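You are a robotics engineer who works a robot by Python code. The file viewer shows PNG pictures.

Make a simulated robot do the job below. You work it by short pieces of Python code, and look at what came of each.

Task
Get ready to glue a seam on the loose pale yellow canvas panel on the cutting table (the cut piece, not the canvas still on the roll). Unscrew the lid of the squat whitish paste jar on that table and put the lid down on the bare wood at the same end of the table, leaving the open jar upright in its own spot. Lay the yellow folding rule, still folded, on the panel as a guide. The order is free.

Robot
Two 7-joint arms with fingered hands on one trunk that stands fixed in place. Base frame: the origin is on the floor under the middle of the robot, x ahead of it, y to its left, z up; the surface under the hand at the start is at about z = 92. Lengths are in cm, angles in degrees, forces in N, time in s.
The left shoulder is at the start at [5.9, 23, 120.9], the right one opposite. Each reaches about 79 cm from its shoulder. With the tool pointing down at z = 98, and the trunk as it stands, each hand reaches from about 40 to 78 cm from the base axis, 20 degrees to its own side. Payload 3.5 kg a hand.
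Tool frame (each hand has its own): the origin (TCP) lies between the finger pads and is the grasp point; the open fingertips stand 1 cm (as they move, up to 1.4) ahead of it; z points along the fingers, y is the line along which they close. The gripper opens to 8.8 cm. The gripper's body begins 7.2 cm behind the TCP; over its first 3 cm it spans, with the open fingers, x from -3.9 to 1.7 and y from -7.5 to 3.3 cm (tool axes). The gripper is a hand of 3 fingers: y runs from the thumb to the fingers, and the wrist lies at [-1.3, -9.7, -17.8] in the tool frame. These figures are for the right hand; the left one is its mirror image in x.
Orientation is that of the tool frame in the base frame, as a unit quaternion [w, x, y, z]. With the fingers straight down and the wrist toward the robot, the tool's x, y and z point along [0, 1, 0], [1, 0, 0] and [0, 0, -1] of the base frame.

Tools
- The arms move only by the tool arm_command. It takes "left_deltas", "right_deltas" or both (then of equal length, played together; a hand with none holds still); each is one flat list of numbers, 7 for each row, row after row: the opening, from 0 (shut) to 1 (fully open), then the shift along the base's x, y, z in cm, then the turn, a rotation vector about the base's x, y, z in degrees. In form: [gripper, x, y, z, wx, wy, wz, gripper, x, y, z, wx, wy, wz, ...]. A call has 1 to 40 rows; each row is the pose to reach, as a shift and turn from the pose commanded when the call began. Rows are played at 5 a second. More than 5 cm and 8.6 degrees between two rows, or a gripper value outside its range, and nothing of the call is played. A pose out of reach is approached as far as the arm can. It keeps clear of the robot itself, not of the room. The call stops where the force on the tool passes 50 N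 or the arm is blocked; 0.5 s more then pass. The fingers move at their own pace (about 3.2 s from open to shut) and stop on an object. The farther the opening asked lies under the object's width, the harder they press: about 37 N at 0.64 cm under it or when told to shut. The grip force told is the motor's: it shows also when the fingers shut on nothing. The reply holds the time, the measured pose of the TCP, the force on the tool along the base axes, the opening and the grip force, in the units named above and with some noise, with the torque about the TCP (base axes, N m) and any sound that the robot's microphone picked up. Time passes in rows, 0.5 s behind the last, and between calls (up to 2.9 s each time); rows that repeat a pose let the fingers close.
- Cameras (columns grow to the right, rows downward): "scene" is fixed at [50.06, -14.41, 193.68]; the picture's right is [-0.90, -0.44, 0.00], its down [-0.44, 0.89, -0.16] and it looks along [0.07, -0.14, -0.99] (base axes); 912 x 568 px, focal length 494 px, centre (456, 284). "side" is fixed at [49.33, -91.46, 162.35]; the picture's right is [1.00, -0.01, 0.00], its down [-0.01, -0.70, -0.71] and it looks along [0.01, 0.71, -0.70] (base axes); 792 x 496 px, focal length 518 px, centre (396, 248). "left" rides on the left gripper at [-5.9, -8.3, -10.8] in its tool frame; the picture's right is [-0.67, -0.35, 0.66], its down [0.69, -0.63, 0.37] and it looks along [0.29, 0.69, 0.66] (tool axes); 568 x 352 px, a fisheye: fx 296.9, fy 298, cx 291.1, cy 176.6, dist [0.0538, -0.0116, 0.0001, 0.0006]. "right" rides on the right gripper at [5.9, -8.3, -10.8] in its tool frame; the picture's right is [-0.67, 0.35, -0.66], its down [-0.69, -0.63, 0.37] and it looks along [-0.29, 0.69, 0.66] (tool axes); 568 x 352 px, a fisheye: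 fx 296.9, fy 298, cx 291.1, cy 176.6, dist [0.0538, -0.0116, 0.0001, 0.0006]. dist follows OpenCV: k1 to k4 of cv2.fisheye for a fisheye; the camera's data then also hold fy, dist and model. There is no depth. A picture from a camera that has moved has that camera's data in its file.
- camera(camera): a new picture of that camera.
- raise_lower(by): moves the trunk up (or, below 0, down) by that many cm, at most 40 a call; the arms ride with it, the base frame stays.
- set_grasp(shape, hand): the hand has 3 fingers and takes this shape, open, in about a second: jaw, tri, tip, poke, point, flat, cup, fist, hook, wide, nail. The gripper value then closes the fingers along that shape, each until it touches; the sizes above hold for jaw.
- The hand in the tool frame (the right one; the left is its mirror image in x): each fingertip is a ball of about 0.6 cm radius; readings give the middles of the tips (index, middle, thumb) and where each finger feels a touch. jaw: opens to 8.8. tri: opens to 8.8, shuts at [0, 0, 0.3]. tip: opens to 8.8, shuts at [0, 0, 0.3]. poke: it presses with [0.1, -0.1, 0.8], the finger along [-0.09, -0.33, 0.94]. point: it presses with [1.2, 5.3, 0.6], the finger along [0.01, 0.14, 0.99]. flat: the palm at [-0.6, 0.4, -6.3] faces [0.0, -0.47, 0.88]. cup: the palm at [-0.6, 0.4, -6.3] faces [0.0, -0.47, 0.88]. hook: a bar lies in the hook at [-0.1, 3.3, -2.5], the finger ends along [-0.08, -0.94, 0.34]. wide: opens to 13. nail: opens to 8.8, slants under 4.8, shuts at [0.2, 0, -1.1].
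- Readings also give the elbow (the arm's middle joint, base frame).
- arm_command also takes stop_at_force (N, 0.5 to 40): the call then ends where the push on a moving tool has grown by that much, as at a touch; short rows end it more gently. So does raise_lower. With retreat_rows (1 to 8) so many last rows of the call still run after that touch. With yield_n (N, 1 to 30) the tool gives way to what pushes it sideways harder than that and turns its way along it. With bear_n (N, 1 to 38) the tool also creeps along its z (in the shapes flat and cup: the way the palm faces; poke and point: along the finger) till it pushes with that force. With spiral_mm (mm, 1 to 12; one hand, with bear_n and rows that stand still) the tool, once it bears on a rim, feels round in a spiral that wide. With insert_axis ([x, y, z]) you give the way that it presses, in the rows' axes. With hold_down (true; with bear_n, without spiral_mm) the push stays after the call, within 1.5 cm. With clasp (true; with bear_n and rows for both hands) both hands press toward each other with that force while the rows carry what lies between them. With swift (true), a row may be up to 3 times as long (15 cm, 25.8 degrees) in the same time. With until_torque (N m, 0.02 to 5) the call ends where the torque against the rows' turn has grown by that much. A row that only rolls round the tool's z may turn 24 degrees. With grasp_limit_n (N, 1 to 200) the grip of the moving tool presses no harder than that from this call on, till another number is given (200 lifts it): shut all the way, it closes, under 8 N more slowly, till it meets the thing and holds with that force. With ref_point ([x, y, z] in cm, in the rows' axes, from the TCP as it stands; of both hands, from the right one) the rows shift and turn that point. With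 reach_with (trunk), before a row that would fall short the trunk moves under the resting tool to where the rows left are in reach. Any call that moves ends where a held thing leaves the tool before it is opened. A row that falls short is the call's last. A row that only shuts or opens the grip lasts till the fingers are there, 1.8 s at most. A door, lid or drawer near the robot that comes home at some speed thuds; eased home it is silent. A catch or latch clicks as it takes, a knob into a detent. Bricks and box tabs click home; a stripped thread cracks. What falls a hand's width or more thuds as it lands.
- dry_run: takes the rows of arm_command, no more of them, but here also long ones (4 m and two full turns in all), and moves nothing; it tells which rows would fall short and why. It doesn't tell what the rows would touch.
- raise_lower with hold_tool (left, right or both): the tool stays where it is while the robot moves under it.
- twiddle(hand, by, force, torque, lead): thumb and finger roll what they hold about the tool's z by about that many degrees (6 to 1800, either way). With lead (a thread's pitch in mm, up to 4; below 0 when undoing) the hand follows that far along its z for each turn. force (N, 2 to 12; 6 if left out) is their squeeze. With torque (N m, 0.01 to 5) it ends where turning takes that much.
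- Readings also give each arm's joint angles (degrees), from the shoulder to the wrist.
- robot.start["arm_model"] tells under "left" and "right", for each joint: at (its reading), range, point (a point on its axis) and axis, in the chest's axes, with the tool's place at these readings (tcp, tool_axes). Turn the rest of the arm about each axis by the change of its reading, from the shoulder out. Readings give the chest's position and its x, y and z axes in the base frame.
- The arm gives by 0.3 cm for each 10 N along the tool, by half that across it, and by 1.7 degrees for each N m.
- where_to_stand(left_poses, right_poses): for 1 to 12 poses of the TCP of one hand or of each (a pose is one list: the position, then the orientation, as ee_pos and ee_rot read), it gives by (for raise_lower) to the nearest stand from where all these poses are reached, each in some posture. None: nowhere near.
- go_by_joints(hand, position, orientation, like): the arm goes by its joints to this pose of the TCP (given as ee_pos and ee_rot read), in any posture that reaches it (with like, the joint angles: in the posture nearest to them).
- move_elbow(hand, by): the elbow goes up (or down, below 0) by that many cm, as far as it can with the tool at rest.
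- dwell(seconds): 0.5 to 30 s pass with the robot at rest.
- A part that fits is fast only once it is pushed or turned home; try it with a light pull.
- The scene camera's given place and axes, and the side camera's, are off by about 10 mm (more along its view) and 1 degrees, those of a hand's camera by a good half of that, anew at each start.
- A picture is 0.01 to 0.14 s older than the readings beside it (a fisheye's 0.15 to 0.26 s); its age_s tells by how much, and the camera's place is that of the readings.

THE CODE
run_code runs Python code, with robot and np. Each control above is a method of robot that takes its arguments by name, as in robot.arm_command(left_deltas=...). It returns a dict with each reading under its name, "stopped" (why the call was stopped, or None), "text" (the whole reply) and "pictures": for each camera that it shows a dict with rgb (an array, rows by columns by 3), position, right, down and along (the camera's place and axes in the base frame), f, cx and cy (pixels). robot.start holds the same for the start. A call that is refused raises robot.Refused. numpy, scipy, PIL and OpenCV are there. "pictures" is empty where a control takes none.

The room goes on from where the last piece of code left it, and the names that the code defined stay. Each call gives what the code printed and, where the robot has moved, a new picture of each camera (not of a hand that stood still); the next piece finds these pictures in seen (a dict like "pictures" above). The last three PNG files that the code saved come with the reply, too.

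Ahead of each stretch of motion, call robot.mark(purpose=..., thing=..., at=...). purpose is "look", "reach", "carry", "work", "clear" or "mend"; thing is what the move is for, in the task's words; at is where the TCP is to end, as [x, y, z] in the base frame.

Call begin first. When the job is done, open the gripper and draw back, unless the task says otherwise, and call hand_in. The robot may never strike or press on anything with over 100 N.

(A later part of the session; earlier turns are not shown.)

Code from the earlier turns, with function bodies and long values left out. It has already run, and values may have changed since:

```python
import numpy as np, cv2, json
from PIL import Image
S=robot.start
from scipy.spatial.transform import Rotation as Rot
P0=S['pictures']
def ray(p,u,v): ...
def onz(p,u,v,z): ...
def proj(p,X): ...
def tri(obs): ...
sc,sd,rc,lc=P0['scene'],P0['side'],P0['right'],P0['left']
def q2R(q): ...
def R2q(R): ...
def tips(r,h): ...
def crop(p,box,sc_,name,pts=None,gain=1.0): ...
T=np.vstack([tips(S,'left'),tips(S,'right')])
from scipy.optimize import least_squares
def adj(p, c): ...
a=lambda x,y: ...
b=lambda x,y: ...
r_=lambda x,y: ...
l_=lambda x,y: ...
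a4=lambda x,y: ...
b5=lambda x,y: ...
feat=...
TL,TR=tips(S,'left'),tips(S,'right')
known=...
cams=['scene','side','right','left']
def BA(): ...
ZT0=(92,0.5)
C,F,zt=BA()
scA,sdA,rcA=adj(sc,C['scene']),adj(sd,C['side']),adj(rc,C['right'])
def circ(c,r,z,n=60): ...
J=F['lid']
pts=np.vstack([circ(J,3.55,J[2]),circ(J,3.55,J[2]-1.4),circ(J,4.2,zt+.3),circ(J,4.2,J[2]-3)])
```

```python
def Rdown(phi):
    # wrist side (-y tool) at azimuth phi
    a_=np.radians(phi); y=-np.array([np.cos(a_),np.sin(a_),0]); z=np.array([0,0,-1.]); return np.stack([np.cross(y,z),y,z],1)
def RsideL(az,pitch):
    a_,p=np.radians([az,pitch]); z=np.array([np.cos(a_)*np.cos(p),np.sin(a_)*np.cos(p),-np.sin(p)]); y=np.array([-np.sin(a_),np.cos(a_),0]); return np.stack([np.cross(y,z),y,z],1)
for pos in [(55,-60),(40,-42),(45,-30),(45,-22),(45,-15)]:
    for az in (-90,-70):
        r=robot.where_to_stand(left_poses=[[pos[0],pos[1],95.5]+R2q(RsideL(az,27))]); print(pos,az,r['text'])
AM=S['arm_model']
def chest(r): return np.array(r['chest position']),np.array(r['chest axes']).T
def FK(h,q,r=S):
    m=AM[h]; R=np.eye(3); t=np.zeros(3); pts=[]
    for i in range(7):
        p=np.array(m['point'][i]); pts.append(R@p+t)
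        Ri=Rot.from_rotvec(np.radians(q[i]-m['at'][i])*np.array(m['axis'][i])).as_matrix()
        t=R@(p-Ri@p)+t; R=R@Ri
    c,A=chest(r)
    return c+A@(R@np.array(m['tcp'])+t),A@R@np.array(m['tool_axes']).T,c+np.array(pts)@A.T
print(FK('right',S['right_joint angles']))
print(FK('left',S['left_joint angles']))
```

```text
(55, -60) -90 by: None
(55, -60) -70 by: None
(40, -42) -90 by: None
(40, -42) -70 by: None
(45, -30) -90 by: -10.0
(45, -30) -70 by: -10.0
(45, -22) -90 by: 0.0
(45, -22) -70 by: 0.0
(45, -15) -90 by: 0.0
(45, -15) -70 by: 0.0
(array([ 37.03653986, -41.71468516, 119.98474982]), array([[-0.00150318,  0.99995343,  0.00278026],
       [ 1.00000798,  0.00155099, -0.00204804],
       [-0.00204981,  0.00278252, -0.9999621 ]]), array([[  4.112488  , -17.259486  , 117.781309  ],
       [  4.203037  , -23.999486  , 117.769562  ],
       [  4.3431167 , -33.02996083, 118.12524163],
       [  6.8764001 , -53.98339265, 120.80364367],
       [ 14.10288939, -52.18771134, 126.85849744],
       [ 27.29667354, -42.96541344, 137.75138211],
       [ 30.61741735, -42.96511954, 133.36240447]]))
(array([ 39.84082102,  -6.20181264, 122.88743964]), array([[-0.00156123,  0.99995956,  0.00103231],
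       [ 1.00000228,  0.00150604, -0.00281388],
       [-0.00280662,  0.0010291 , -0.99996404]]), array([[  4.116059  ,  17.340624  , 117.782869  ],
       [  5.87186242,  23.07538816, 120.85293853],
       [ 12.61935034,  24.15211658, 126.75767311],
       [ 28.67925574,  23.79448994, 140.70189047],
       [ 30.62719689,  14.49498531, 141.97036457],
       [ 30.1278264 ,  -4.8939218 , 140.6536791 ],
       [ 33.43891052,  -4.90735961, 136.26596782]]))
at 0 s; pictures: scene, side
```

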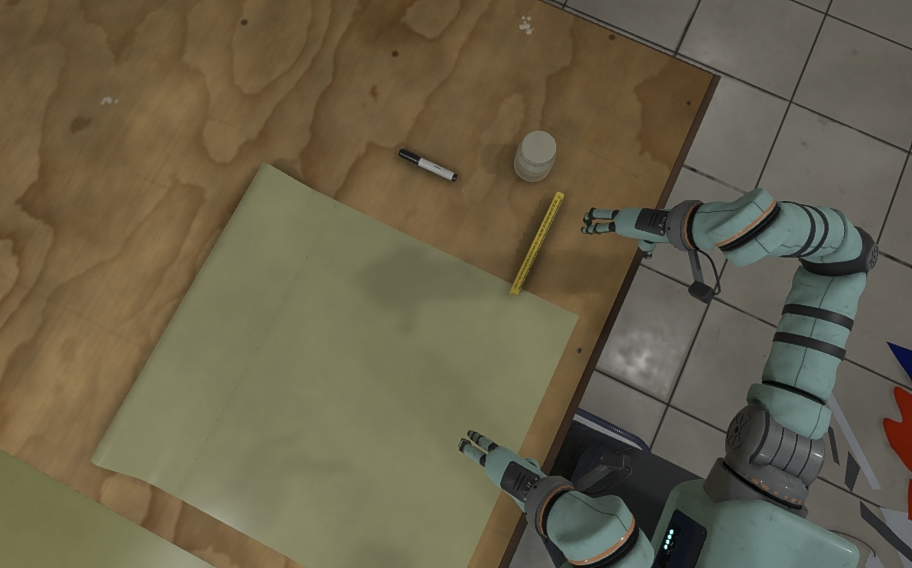

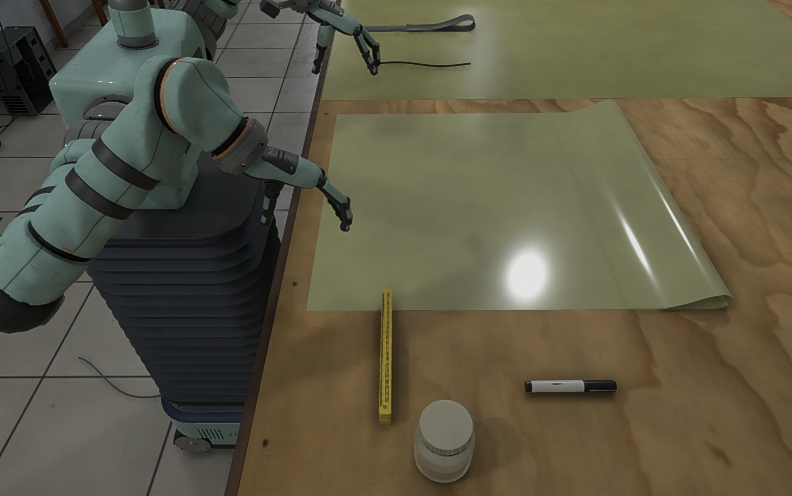

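```python
cmd={h:(np.array(S[h+'_ee_pos']),q2R(S[h+'_ee_rot'])) for h in('left','right')}
def rows(h,poses):
    p0,R0=cmd[h]; o=[]; prev=np.zeros(3)
    for g,p,R in poses:
        w=Rot.from_matrix(R@R0.T).as_rotvec(); n=np.linalg.norm(w)
        if n>1e-6:
            c=[w/n*(n+2*np.pi*k) for k in(-2,-1,0,1)]; w=min(c,key=lambda v:np.linalg.norm(v-prev))
        prev=w
        o+=[float(g)]+[float(v) for v in np.array(p)-p0]+[float(v) for v in np.degrees(w)]
    return o
for W in [(45,-22),(42,-18),(48,-15),(42,-10)]:
    poses=[(1,[55,-60,106],Rdown(180)),(1,[55,-60,100.7],Rdown(180)),(1,[55,-60,108],Rdown(180)),(1,[*W,108],Rdown(180)),(1,[*W,100.7],Rdown(180))]+[(1,[*W,100.7],Rdown(f)) for f in range(195,400,15)]
    print(W,robot.dry_run(right_deltas=rows('right',poses))['text'])
    for az in(-90,-60):
        R=RsideL(az,27); p=np.array([*W,95.5])
        poses=[(1,p-12*R[:,2]+[0,0,3],R),(1,p,R)]
        print('   L',az,robot.dry_run(left_deltas=rows('left',poses))['text'])
```

```text
(45, -22) right hand would fall short: row 15, 16, 17, 18, 19 (row 15: joint 5 at its end (1 is at the shoulder); short by 0.1 cm and 11.0 degrees; another posture of the arm reaches the last pose; with reach_with the robot looks for a place from which the rows are in reach)
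right fingertips at the last pose, as now bent (base frame): [[40.9, -24.7, 100.7], [40.1, -23.5, 100.6], [49.2, -19.3, 100.8]]
   L -90 every row is in reach
left fingertips at the last pose, as now bent (base frame): [[49.7, -22.3, 96.1], [49.8, -21.8, 94.8], [39.8, -22.0, 95.6]]
   L -60 left hand would fall short: row 1, 2 (row 1: joint 7 at its end (1 is at the shoulder); short by 10.3 cm and 36.0 degrees; another posture of the arm reaches the last pose; with reach_with the robot looks for a place from which the rows are in reach)
left fingertips at the last pose, as now bent (base frame): [[49.2, -19.8, 96.1], [49.0, -19.3, 94.8], [40.5, -24.5, 95.6]]
(42, -18) right hand would fall short: row 15, 16, 17, 18, 19 (row 15: joint 5 at its end (1 is at the shoulder); short by 0.1 cm and 3.0 degrees; another posture of the arm reaches the last pose; with reach_with the robot looks for a place from which the rows are in reach)
right fingertips at the last pose, as now bent (base frame): [[37.9, -20.7, 100.7], [37.1, -19.5, 100.6], [46.2, -15.3, 100.8]]
   L -90 every row is in reach
left fingertips at the last pose, as now bent (base frame): [[46.7, -18.3, 96.1], [46.8, -17.8, 94.8], [36.8, -18.0, 95.6]]
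   L -60 left hand would fall short: row 1, 2 (row 1: joint 7 at its end (1 is at the shoulder); short by 10.4 cm and 38.0 degrees; another posture of the arm reaches the last pose; with reach_with the robot looks for a place from which the rows are in reach)
left fingertips at the last pose, as now bent (base frame): [[46.2, -15.8, 96.1], [46.0, -15.3, 94.8], [37.5, -20.5, 95.6]]
(48, -15) right hand would fall short: row 15, 16, 17, 18, 19 (row 15: joint 5 at its end (1 is at the shoulder); short by 0.1 cm and 5.0 degrees; another posture of the arm reaches the last pose; with reach_with the robot looks for a place from which the rows are in reach)
right fingertips at the last pose, as now bent (base frame): [[43.9, -17.7, 100.7], [43.1, -16.5, 100.6], [52.2, -12.3, 100.8]]
   L -90 every row is in reach
left fingertips at the last pose, as now bent (base frame): [[52.7, -15.3, 96.1], [52.8, -14.8, 94.8], [42.8, -15.0, 95.6]]
   L -60 every row is in reach
left fingertips at the last pose, as now bent (base frame): [[52.2, -12.8, 96.1], [52.0, -12.3, 94.8], [43.5, -17.5, 95.6]]
(42, -10) right hand would fall short: row 16, 17, 18, 19 (row 16: joint 5 at its end (1 is at the shoulder); short by 0.1 cm and 7.0 degrees; another posture of the arm reaches the last pose; with reach_with the robot looks for a place from which the rows are in reach)
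right fingertips at the last pose, as now bent (base frame): [[37.9, -12.7, 100.7], [37.1, -11.5, 100.6], [46.2, -7.3, 100.8]]
   L -90 every row is in reach
left fingertips at the last pose, as now bent (base frame): [[46.7, -10.3, 96.1], [46.8, -9.8, 94.8], [36.8, -10.0, 95.6]]
   L -60 left hand would fall short: row 1, 2 (row 1: joint 7 at its end (1 is at the shoulder); short by 10.5 cm and 37.0 degrees; another posture of the arm reaches the last pose; with reach_with the robot looks for a place from which the rows are in reach)
left fingertips at the last pose, as now bent (base frame): [[46.2, -7.8, 96.1], [46.0, -7.3, 94.8], [37.5, -12.5, 95.6]]
at 0 s; pictures: scene, side
```

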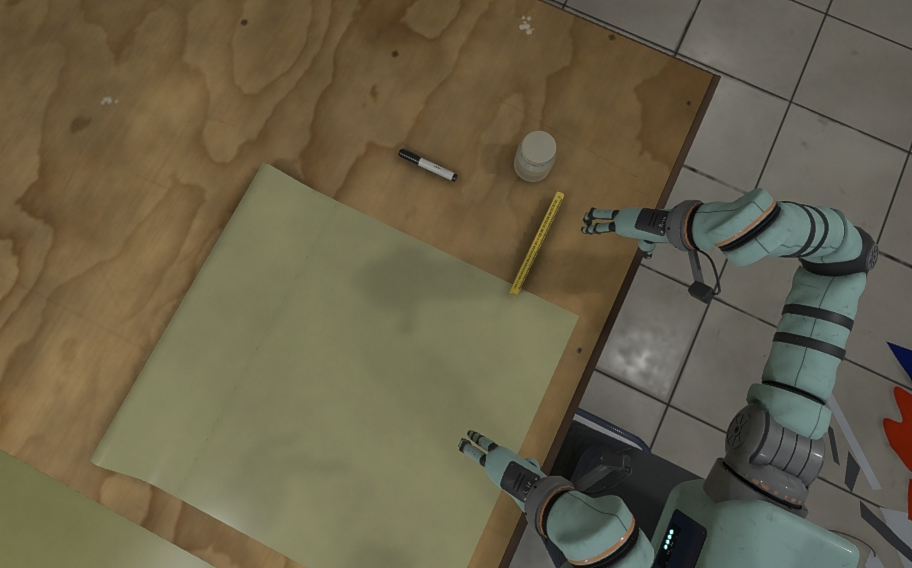

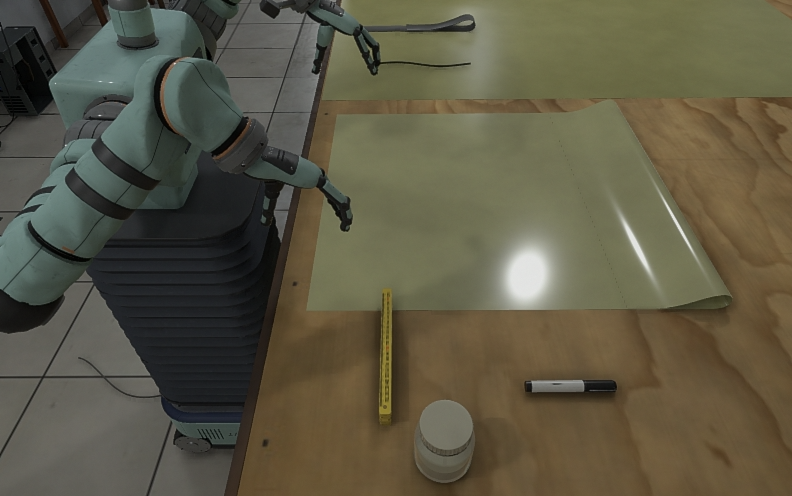

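```python
from scipy.spatial.transform import Slerp
def IK(h,p,R,q0,r=S,w=0.02):
    lo,hi=np.array(AM[h]['range']).T
    def f(q):
        P,RR,_=FK(h,q,r); return np.concatenate([P-p,0.3*np.degrees(Rot.from_matrix(RR@R.T).as_rotvec()),w*(q-q0)])
    s=least_squares(f,np.clip(q0,lo+.01,hi-.01),bounds=(lo,hi)); return s.x,np.linalg.norm(s.fun[:6])
def follow(h,way,q=None,n=12,r=S):
    q=np.array(r[h+'_joint angles']) if q is None else q
    p0,R0,_=FK(h,q,r); out=[]
    for p,R in way:
        sl=Slerp([0,1],Rot.from_matrix([R0,R]))
        for t in np.linspace(0,1,n+1)[1:]: q,e=IK(h,p0+(np.array(p)-p0)*t,sl(t).as_matrix(),q,r)
        p0,R0=np.array(p),R; out.append((q,e))
    return out
for W in [(45,-18),(47,-14)]:
  for az,pt in [(-105,30),(-90,27),(-90,35),(-80,35),(-90,45)]:
    R=RsideL(az,pt); p=np.array([*W,95.5])
    o=follow('left',[(p-12*R[:,2]+[0,0,1],R),(p,R)])
    q,e=o[-1]; pts=FK('left',q)[2]
    print(W,az,pt,q.round(),round(e,2),'elbow',pts[3].round(),'wrist',pts[5].round(),'cam',(p+R@[-5.9,-8.3,-10.8]).round(1))
  o=follow('right',[([55,-60,100.7],Rdown(180)),([*W,100.7],Rdown(180))]+[([*W,100.7],Rdown(f)) for f in (225,270,315,330)],n=6)
  for q,e in o: print('  R',q.round(),round(e,2),FK('right',q)[2][[3,5]].round().tolist())
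  print('  Rcam',np.array([*W,100.7])+Rdown(180)@[5.9,-8.3,-10.8])
```

```text
(45, -18) -105 30 [ 61.  22. -65.  95.  41. -36. 109.] 0.01 elbow [ 32.  28. 103.] wrist [ 40.  -0. 103.] cam [ 38.6  -9.7 106. ]
(45, -18) -90 27 [ 63.  21. -73. 101.  16. -51. 151.] 0.01 elbow [ 32.  27. 103.] wrist [ 35.  -2. 102.] cam [ 36.7 -11.1 105.7]
(45, -18) -90 35 [ 71.  22. -77. 101.  27. -58. 151.] 0.0 elbow [ 34.  26. 107.] wrist [ 35.  -3. 105.] cam [ 36.7 -12.5 106.5]
(45, -18) -80 35 [ 78.  19. -84. 102.  27. -73. 172.] 0.0 elbow [ 35.  24. 110.] wrist [ 33.  -5. 105.] cam [ 35.9 -14.1 106.5]
(45, -18) -90 45 [ 80.  21. -81. 100.  39. -65. 150.] 0.0 elbow [ 35.  24. 111.] wrist [ 35.  -5. 107.] cam [ 36.7 -14.5 107.3]
  R [ 42.  64.   5.  56.  90. -89.   5.] 0.09 [[20.0, -49.0, 111.0], [45.0, -61.0, 118.0]]
  R [  49.   53.  -32.  130.   87. -124.  106.] 0.1 [[25.0, -44.0, 107.0], [35.0, -19.0, 118.0]]
  R [  40.   50.  -15.  122.   99. -105.   41.] 0.03 [[23.0, -44.0, 104.0], [39.0, -26.0, 118.0]]
  R [  46.   46.  -16.  104.  130. -117.   -1.] 0.02 [[26.0, -42.0, 104.0], [46.0, -28.0, 118.0]]
  R [  61.   45.  -32.   86.  162. -143.  -25.] 0.03 [[30.0, -39.0, 109.0], [53.0, -24.0, 118.0]]
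  R [  74.   53.  -56.   85.  164. -129.  -52.] 0.63 [[31.0, -40.0, 116.0], [53.0, -22.0, 119.0]]
  Rcam [ 36.7 -12.1 111.5]
(47, -14) -105 30 [ 60.  27. -63.  96.  50. -33.  99.] 0.01 elbow [ 31.  31. 103.] wrist [ 42.   4. 103.] cam [ 40.6  -5.7 106. ]
(47, -14) -90 27 [ 59.  27. -68. 103.  19. -46. 142.] 0.0 elbow [ 31.  30. 103.] wrist [ 37.   2. 102.] cam [ 38.7  -7.1 105.7]
(47, -14) -90 35 [ 67.  28. -73. 103.  28. -54. 143.] 0.0 elbow [ 33.  30. 106.] wrist [ 37.   1. 105.] cam [ 38.7  -8.5 106.5]
(47, -14) -80 35 [ 74.  26. -82. 105.  26. -68. 167.] 0.0 elbow [ 35.  28. 109.] wrist [ 35.  -1. 105.] cam [ 37.9 -10.1 106.5]
(47, -14) -90 45 [ 76.  27. -78. 103.  40. -62. 143.] 0.0 elbow [ 35.  28. 110.] wrist [ 37.  -1. 107.] cam [ 38.7 -10.5 107.3]
  R [ 42.  64.   5.  56.  90. -89.   5.] 0.09 [[20.0, -49.0, 111.0], [45.0, -61.0, 118.0]]
  R [  55.   46.  -37.  124.   86. -128.  110.] 0.1 [[28.0, -40.0, 107.0], [37.0, -15.0, 118.0]]
  R [  46.   44.  -21.  117.   95. -106.   44.] 0.03 [[26.0, -41.0, 103.0], [41.0, -22.0, 118.0]]
  R [  51.   40.  -19.   99.  125. -117.    0.] 0.02 [[28.0, -39.0, 104.0], [48.0, -24.0, 118.0]]
  R [  65.   38.  -33.   80.  158. -142.  -25.] 0.03 [[32.0, -35.0, 109.0], [55.0, -20.0, 118.0]]
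  R [  75.   42.  -50.   76.  164. -137.  -44.] 0.35 [[34.0, -35.0, 114.0], [56.0, -18.0, 119.0]]
  Rcam [ 38.7  -8.1 111.5]
at 0 s; pictures: none, as the robot has not moved
```

```python
from math import comb
grip={'left':1.0,'right':1.0}
last=S
def ease(n,a=0.3):
    t=(np.arange(n)+.5)/n; v=np.minimum(1,np.minimum(t/a,(1-t)/a)); s=np.cumsum(v); return s/s[-1]
def curve(pts,rad=4.0):
    pts=[np.array(p,float) for p in pts]; o=[pts[0]]
    for i in range(1,len(pts)-1):
        A,B,Cc=pts[i-1],pts[i],pts[i+1]; la,lb=np.linalg.norm(B-A),np.linalg.norm(Cc-B)
        ra=min(rad,la*(0.7 if i==1 else .5)); rb=min(rad,lb*(0.7 if i==len(pts)-2 else .5))
        p,q=B+(A-B)*ra/la,B+(Cc-B)*rb/lb
        o+=[(1-t)**2*p+2*t*(1-t)*B+t*t*q for t in np.linspace(0,1,15)]
    o.append(pts[-1]); o=np.array(o); L=np.concatenate([[0],np.cumsum(np.linalg.norm(np.diff(o,axis=0),axis=1))])
    return (lambda s: np.array([np.interp(s*L[-1],L,o[:,k]) for k in range(3)])),L[-1]
def path(h,way,R=None,g=None,n=None,v=3.0,rad=4.0,rspan=(0,1),gspan=(0,.8),start=None):
    p0,R0=cmd[h] if start is None else start[1:]; g0=grip[h] if start is None else start[0]
    R=R0 if R is None else R; g=g0 if g is None else g
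    f,L=curve([p0]+list(way),rad); w=Rot.from_matrix(R@R0.T).as_rotvec(); ang=np.degrees(np.linalg.norm(w))
    if n is None: n=int(np.ceil(max(L/v,ang/(rspan[1]-rspan[0])/7.5)/0.7)); n=max(n,3)
    cl=lambda s,sp: float(np.clip((s-sp[0])/(sp[1]-sp[0]),0,1))
    return [(g0+(g-g0)*cl((i+1)/n,gspan),f(s),Rot.from_rotvec(w*cl(s,rspan)).as_matrix()@R0) for i,s in enumerate(ease(n))]
def hold(h,g,n=1): return [(g,*cmd[h])]*n
def show(r,hs=('left','right')):
    print('t',r['clock'],'stopped',r['stopped'])
    skip=('ee_rot','shape')
    for h in hs: print(' ',h,{k[len(h)+1:]:v for k,v in r.items() if k.startswith(h) and k[len(h)+1:] not in skip})
    print('  ',{k:v for k,v in r.items() if not k.startswith(('left','right','chest','trunk')) and k not in('text','pictures','clock','stopped')})
def play(left=None,right=None,**kw):
    global last
    A={}
    if left: A['left_deltas']=rows('left',left)
    if right: A['right_deltas']=rows('right',right)
    r=robot.arm_command(**A,**kw); last=r
    for h,ps in(('left',left),('right',right)):
        if ps:
            grip[h]=ps[-1][0]
            if r['stopped'] or any(k in kw for k in('bear_n','yield_n')) or np.linalg.norm(np.array(r[h+'_ee_pos'])-ps[-1][1])>0.8: cmd[h]=(np.array(r[h+'_ee_pos']),q2R(r[h+'_ee_rot']))
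            else: cmd[h]=(np.array(ps[-1][1],float),ps[-1][2])
    show(r,[h for h,ps in(('left',left),('right',right)) if ps]); return r
RC=(F['rnear']+F['rfar'])/2; print(RC)
G=np.array([RC[0],RC[1]+0.1,94.4])
print(robot.dry_run(right_deltas=rows('right',[(.5,G+[0,0,8],Rdown(180)),(.5,G,Rdown(180)),(.5,G+[0,0,5],Rdown(180)),(.5,[66,-12,99],Rdown(180)),(.5,[66,-12,94],Rdown(180))]))['text'])
robot.mark(purpose='reach',thing='yellow folding rule',at=G.tolist())
r=play(right=path('right',[G+[0,0,8],G],Rdown(180),g=0.5))
```

```text
[ 47.09537419 -44.04337804  95.32858234]
every row is in reach
right fingertips at the last pose, as now bent (base frame): [[70.8, -11.3, 94.0], [70.9, -12.7, 93.9], [60.9, -11.8, 94.1]]
t 3.8 stopped None
  right {'ee_pos': [47.03, -43.8, 94.65], 'wrist_force': [-0.6, -0.3, -0.1], 'wrist_torque': [-0.04, -0.02, 0.0], 'width': 4.31, 'gripper_force': 0.0, 'fingertips': [[0.48, 2.82, 0.37], [-0.89, 2.84, 0.42], [0.04, -2.87, 0.16]], 'joint angles': [10.8, 65.9, 4.4, 108.7, 81.3, -83.5, 43.4], 'elbow': [9.63, -51.2, 106.27], "joints allow a turn about the tool's z of": [80.0, -120.0]}
   {}
at 4 s; pictures: scene, right, side
```

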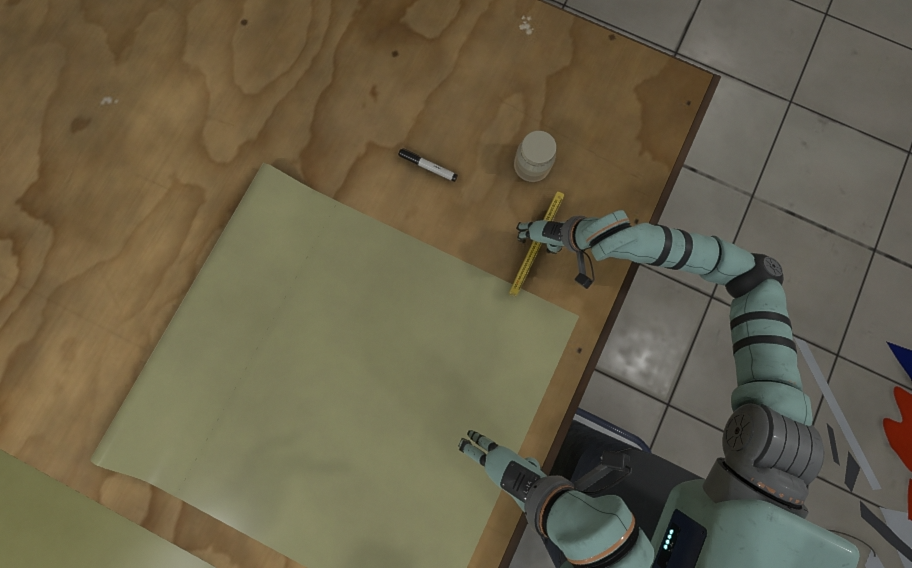

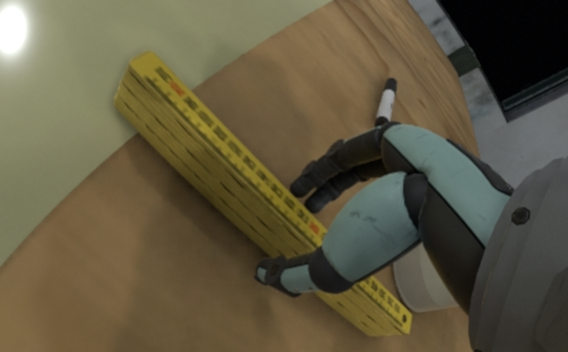

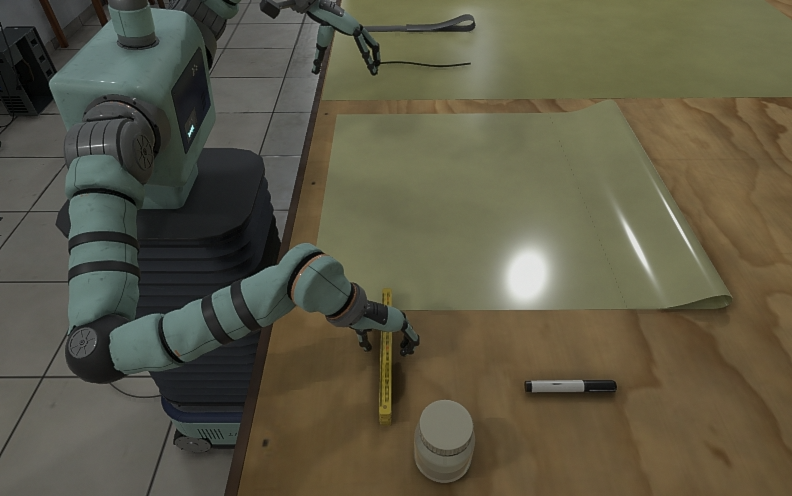

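```python
P1=dict(seen); r1=last
def cam(k,src=None): return adj((src or seen)[k],C[k])
T=tips(last,'right')
box=np.array([[RC[0]+dx,y,z] for dx in(-.8,.8) for y in np.linspace(-55.72,-32.36,12) for z in(92.03,95.33)])
pts=np.vstack([T,box,circ(J,4.0,zt+.3),F['m1'],F['m2']])
crop(cam('right'),(0,0,568,352),3,'a.png',pts,1.5)
crop(cam('side'),(340,280,440,430),7,'b.png',pts,1.5)
crop(cam('scene'),(490,180,600,310),7,'c.png',pts,1.5)
print(last['text'])
```

```text
clock: 3.8
left_ee_pos: [40.15, -6.46, 122.65]
left_ee_rot: [-0.001, 0.706, 0.708, 0.0]
left_wrist_force: [-0.2, 0.5, -0.6]
left_wrist_torque: [0.01, -0.01, 0.0]
left_width: 8.74
left_gripper_force: 0.1
left_shape: jaw
left_fingertips: [[-0.48, 4.95, 0.2], [0.87, 4.98, 0.24], [-0.03, -5.04, 0.13]]
left_joint angles: [134.5, 36.3, -79.7, 100.5, 127.6, -106.3, 127.4]
left_elbow: [28.73, 23.81, 140.75]
right_ee_pos: [47.03, -43.8, 94.65]
right_ee_rot: [0.0, 0.706, 0.708, 0.0]
right_wrist_force: [-0.6, -0.3, -0.1]
right_wrist_torque: [-0.04, -0.02, 0.0]
right_width: 4.31
right_gripper_force: 0.0
right_shape: jaw
right_fingertips: [[0.48, 2.82, 0.37], [-0.89, 2.84, 0.42], [0.04, -2.87, 0.16]]
right_joint angles: [10.8, 65.9, 4.4, 108.7, 81.3, -83.5, 43.4]
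right_elbow: [9.63, -51.2, 106.27]
right joints allow a turn about the tool's z of: [80.0, -120.0]
trunk travel left (down, up): [-25.7, 19.7]
chest position: [0.4, -0.17, 118.12]
chest axes: [[0.9944, 0.0002, -0.1061], [0.0, 1.0, 0.0017], [0.1061, -0.0017, 0.9944]]
at 4 s; pictures: a.png, b.png, c.png
```

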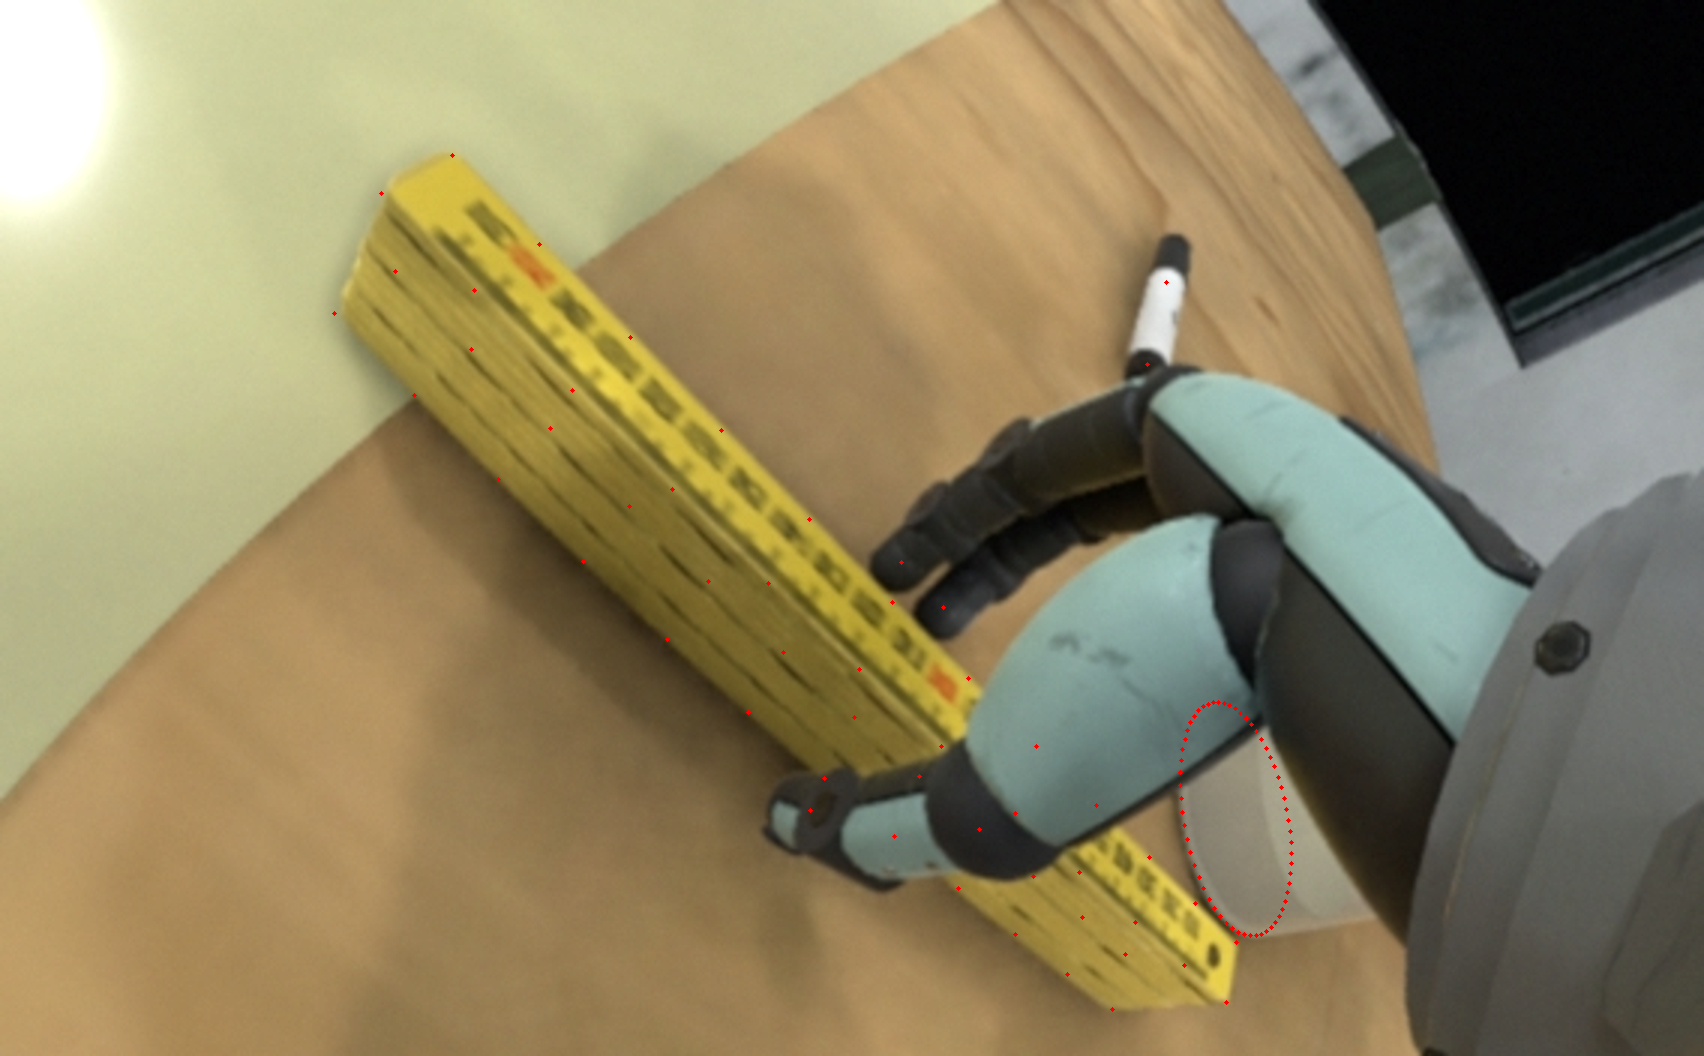

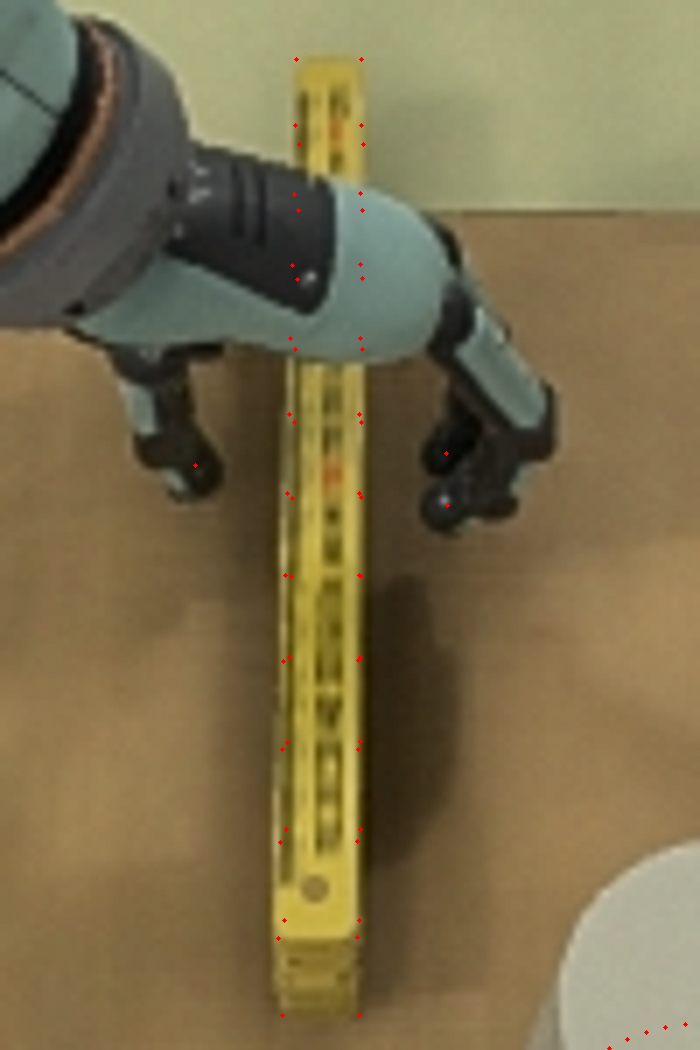

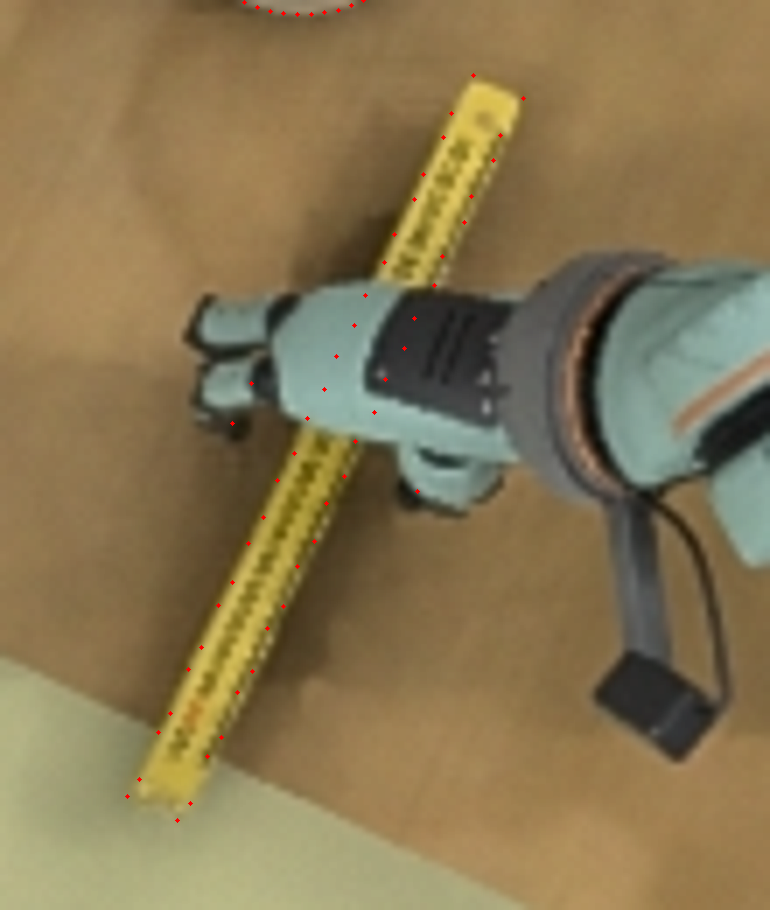

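```python
G=G-[0,0,0.3]
robot.mark(purpose='reach',thing='yellow folding rule',at=G.tolist())
r=play(right=[(0.4,G,Rdown(180)),(0.0,G,Rdown(180))],grasp_limit_n=20)
```

```text
t 6.1 stopped None
  right {'ee_pos': [46.82, -43.86, 94.53], 'wrist_force': [-0.5, -0.2, -0.1], 'wrist_torque': [-0.02, -0.02, 0.0], 'width': 0.9, 'gripper_force': 19.5, 'fingertips': [[0.37, 1.06, 0.37], [-0.81, 0.96, 0.39], [0.03, -1.41, 0.19]], 'touch': [[0.52, 0.65, 0.3], [-0.88, 0.64, 0.41], [-0.02, -1.0, 0.32]], 'joint angles': [10.7, 65.6, 4.2, 108.6, 80.9, -83.2, 43.2], 'elbow': [9.69, -51.38, 106.05], "joints allow a turn about the tool's z of": [80.0, -120.0]}
   {}
at 6 s; pictures: scene, right, side
```

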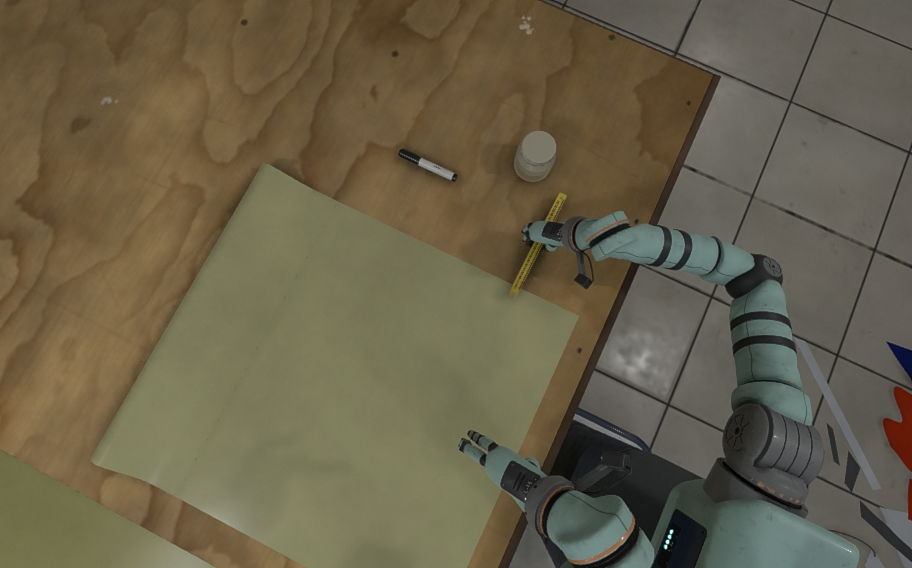

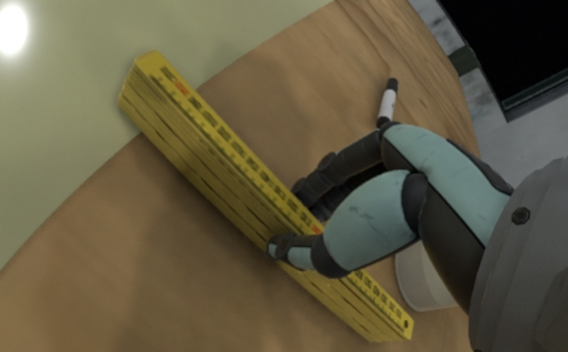

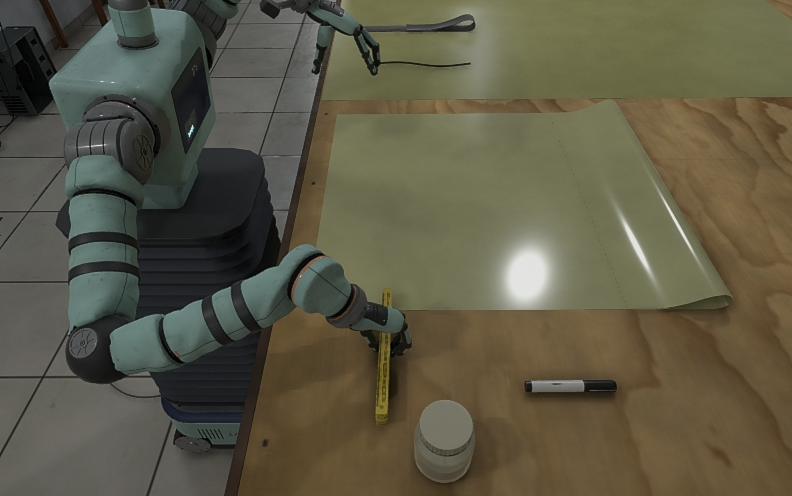

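```python
D=np.array([65,-16,G[2]])
robot.mark(purpose='carry',thing='yellow folding rule',at=D.tolist())
r=play(right=path('right',[G+[0,0,5],D+[0,0,5],D+[0,0,1.0]],Rdown(181.5),rad=4,v=2.8))
if not r['stopped']:
    r=play(right=[(0,D+[0,0,z],Rdown(181.5)) for z in np.arange(0.8,-0.7,-0.2)],stop_at_force=2.5)
```

```text
t 10.6 stopped None
  right {'ee_pos': [64.94, -15.87, 95.34], 'wrist_force': [-0.4, -0.6, 0.5], 'wrist_torque': [0.02, 0.03, 0.0], 'width': 0.84, 'gripper_force': 20.2, 'fingertips': [[0.37, 1.06, 0.37], [-0.81, 0.96, 0.39], [-0.06, -1.47, 0.18]], 'touch': [[0.43, 0.69, 0.27], [-0.76, 0.68, 0.4], [0.05, -0.96, 0.26]], 'joint angles': [62.0, 32.3, -34.6, 76.7, 61.7, -92.6, 64.9], 'elbow': [31.85, -33.36, 106.49], "joints allow a turn about the tool's z of": [80.0, -80.0]}
   {}
t 12.5 stopped stopped in row 7 (right hand): the force on the tool changed by as much as was asked; the commanded pose now lies on the row's line, as far along as the tool got
  right {'ee_pos': [64.88, -15.7, 94.41], 'wrist_force': [-1.0, -0.2, 0.3], 'wrist_torque': [0.0, 0.04, 0.01], 'width': 0.84, 'gripper_force': 19.5, 'fingertips': [[0.37, 1.06, 0.37], [-0.81, 0.96, 0.39], [-0.06, -1.47, 0.18]], 'touch': [[0.36, 0.7, 0.26], [-0.79, 0.6, 0.43], [0.03, -0.96, 0.29]], 'joint angles': [61.3, 31.8, -35.0, 76.2, 60.6, -91.3, 64.5], 'elbow': [31.76, -33.26, 106.29], "joints allow a turn about the tool's z of": [80.0, -80.0]}
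   {'stopped in row 7 (right hand)': "the force on the tool changed by as much as was asked; the commanded pose now lies on the row's line, as far along as the tool got"}
at 13 s; pictures: scene, right, side
```

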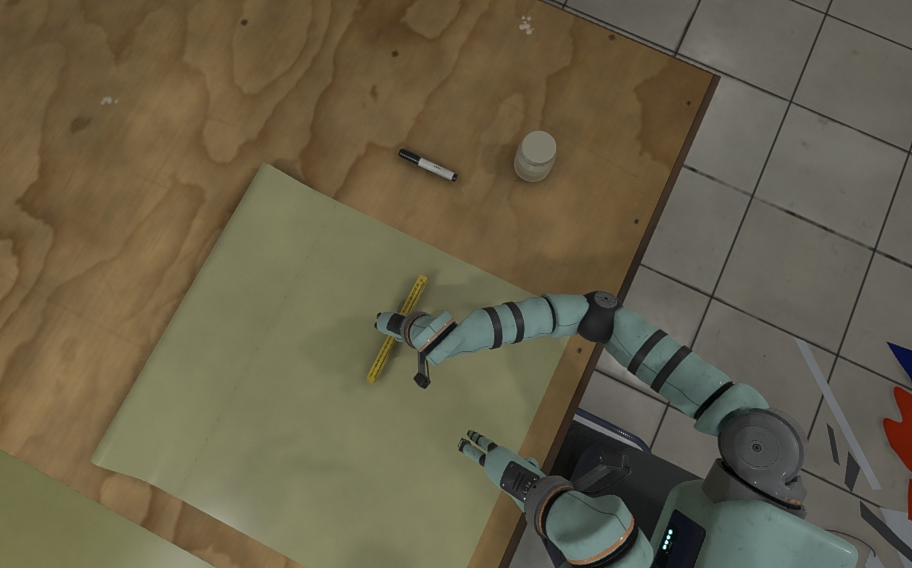

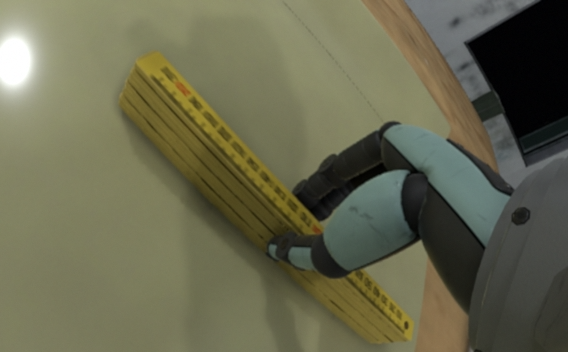

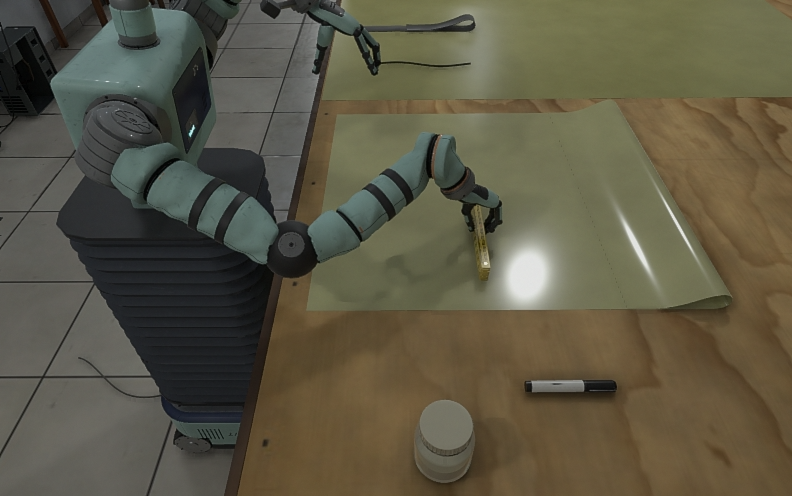

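```python
p=cmd['right'][0]
robot.mark(purpose='clear',thing='yellow folding rule',at=(p+[0,0,4]).tolist())
R_=cmd['right'][1]
r=play(right=[(0.42,p,R_),(0.48,p+[0,0,.6],R_),(0.54,p+[0,0,2],R_),(0.6,p+[0,0,4],R_)])
A=np.array([J[0],J[1]+0.1,103.5])
robot.mark(purpose='reach',thing='lid of the paste jar',at=[A[0],A[1],100.4])
r=play(right=path('right',[p+[-1,-5,11],A+[0,1,4],A],Rdown(180),g=1.0,rad=6))
```

```text
t 15.0 stopped None
  right {'ee_pos': [64.97, -15.78, 98.45], 'wrist_force': [0.5, -0.2, 0.2], 'wrist_torque': [-0.02, 0.0, 0.04], 'width': 5.37, 'gripper_force': 0.0, 'fingertips': [[0.48, 3.2, 0.42], [-0.92, 3.24, 0.23], [-0.02, -3.28, 0.29]], 'joint angles': [64.5, 32.7, -33.1, 77.5, 65.0, -97.3, 66.3], 'elbow': [32.63, -33.07, 107.83], "joints allow a turn about the tool's z of": [80.0, -80.0]}
   {}
t 20.2 stopped None
  right {'ee_pos': [55.12, -60.22, 103.25], 'wrist_force': [-0.5, 0.0, 0.5], 'wrist_torque': [0.01, 0.0, -0.01], 'width': 8.7, 'gripper_force': 0.0, 'fingertips': [[0.47, 4.52, 0.44], [-0.93, 4.95, 0.26], [0.04, -5.03, 0.06]], 'joint angles': [44.2, 67.8, 1.9, 56.3, 93.6, -91.4, 7.5], 'elbow': [20.5, -49.72, 112.51], "joints allow a turn about the tool's z of": [110.0, -20.0]}
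   {}
at 20 s; pictures: scene, right, side
```

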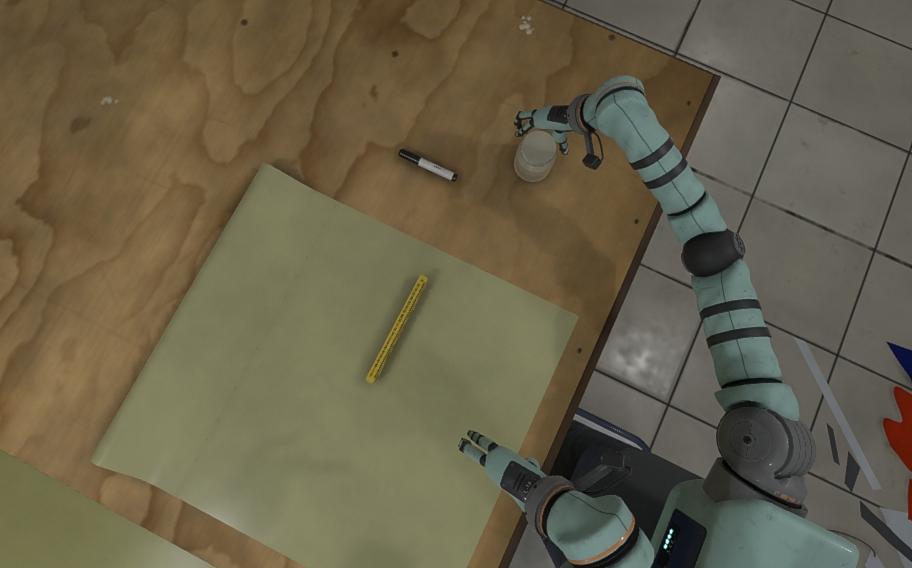

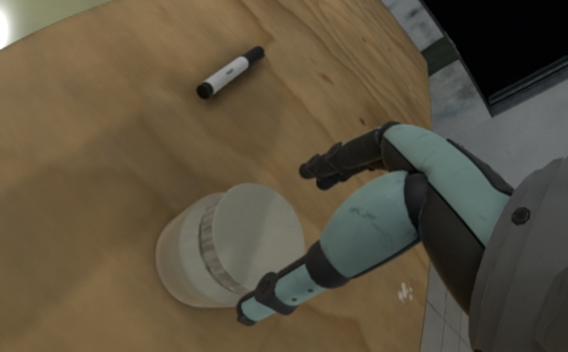

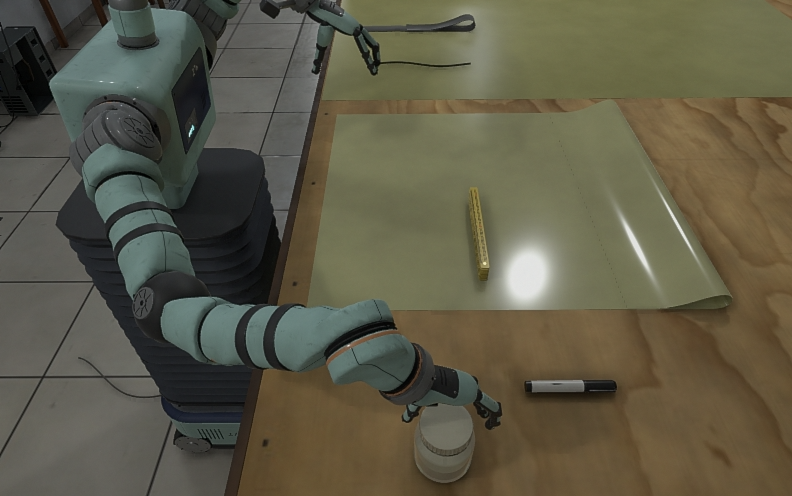

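```python
P2=dict(seen); r2=last
def jarpts(c,top=100.85): return np.vstack([circ(c,3.4,top),circ(c,3.4,top-1.5),circ(c,4.0,zt+.3)])
pts=np.vstack([tips(last,'right'),jarpts(J),F['m1'],F['m2'],F['paint']])
crop(cam('right'),(130,30,430,340),4,'a.png',pts,1.6)
crop(cam('side'),(390,370,520,496),7,'b.png',pts,1.5)
crop(cam('scene'),(500,95,610,195),8,'c.png',pts,1.5)
```

```text
at 20 s; pictures: a.png, b.png, c.png
```

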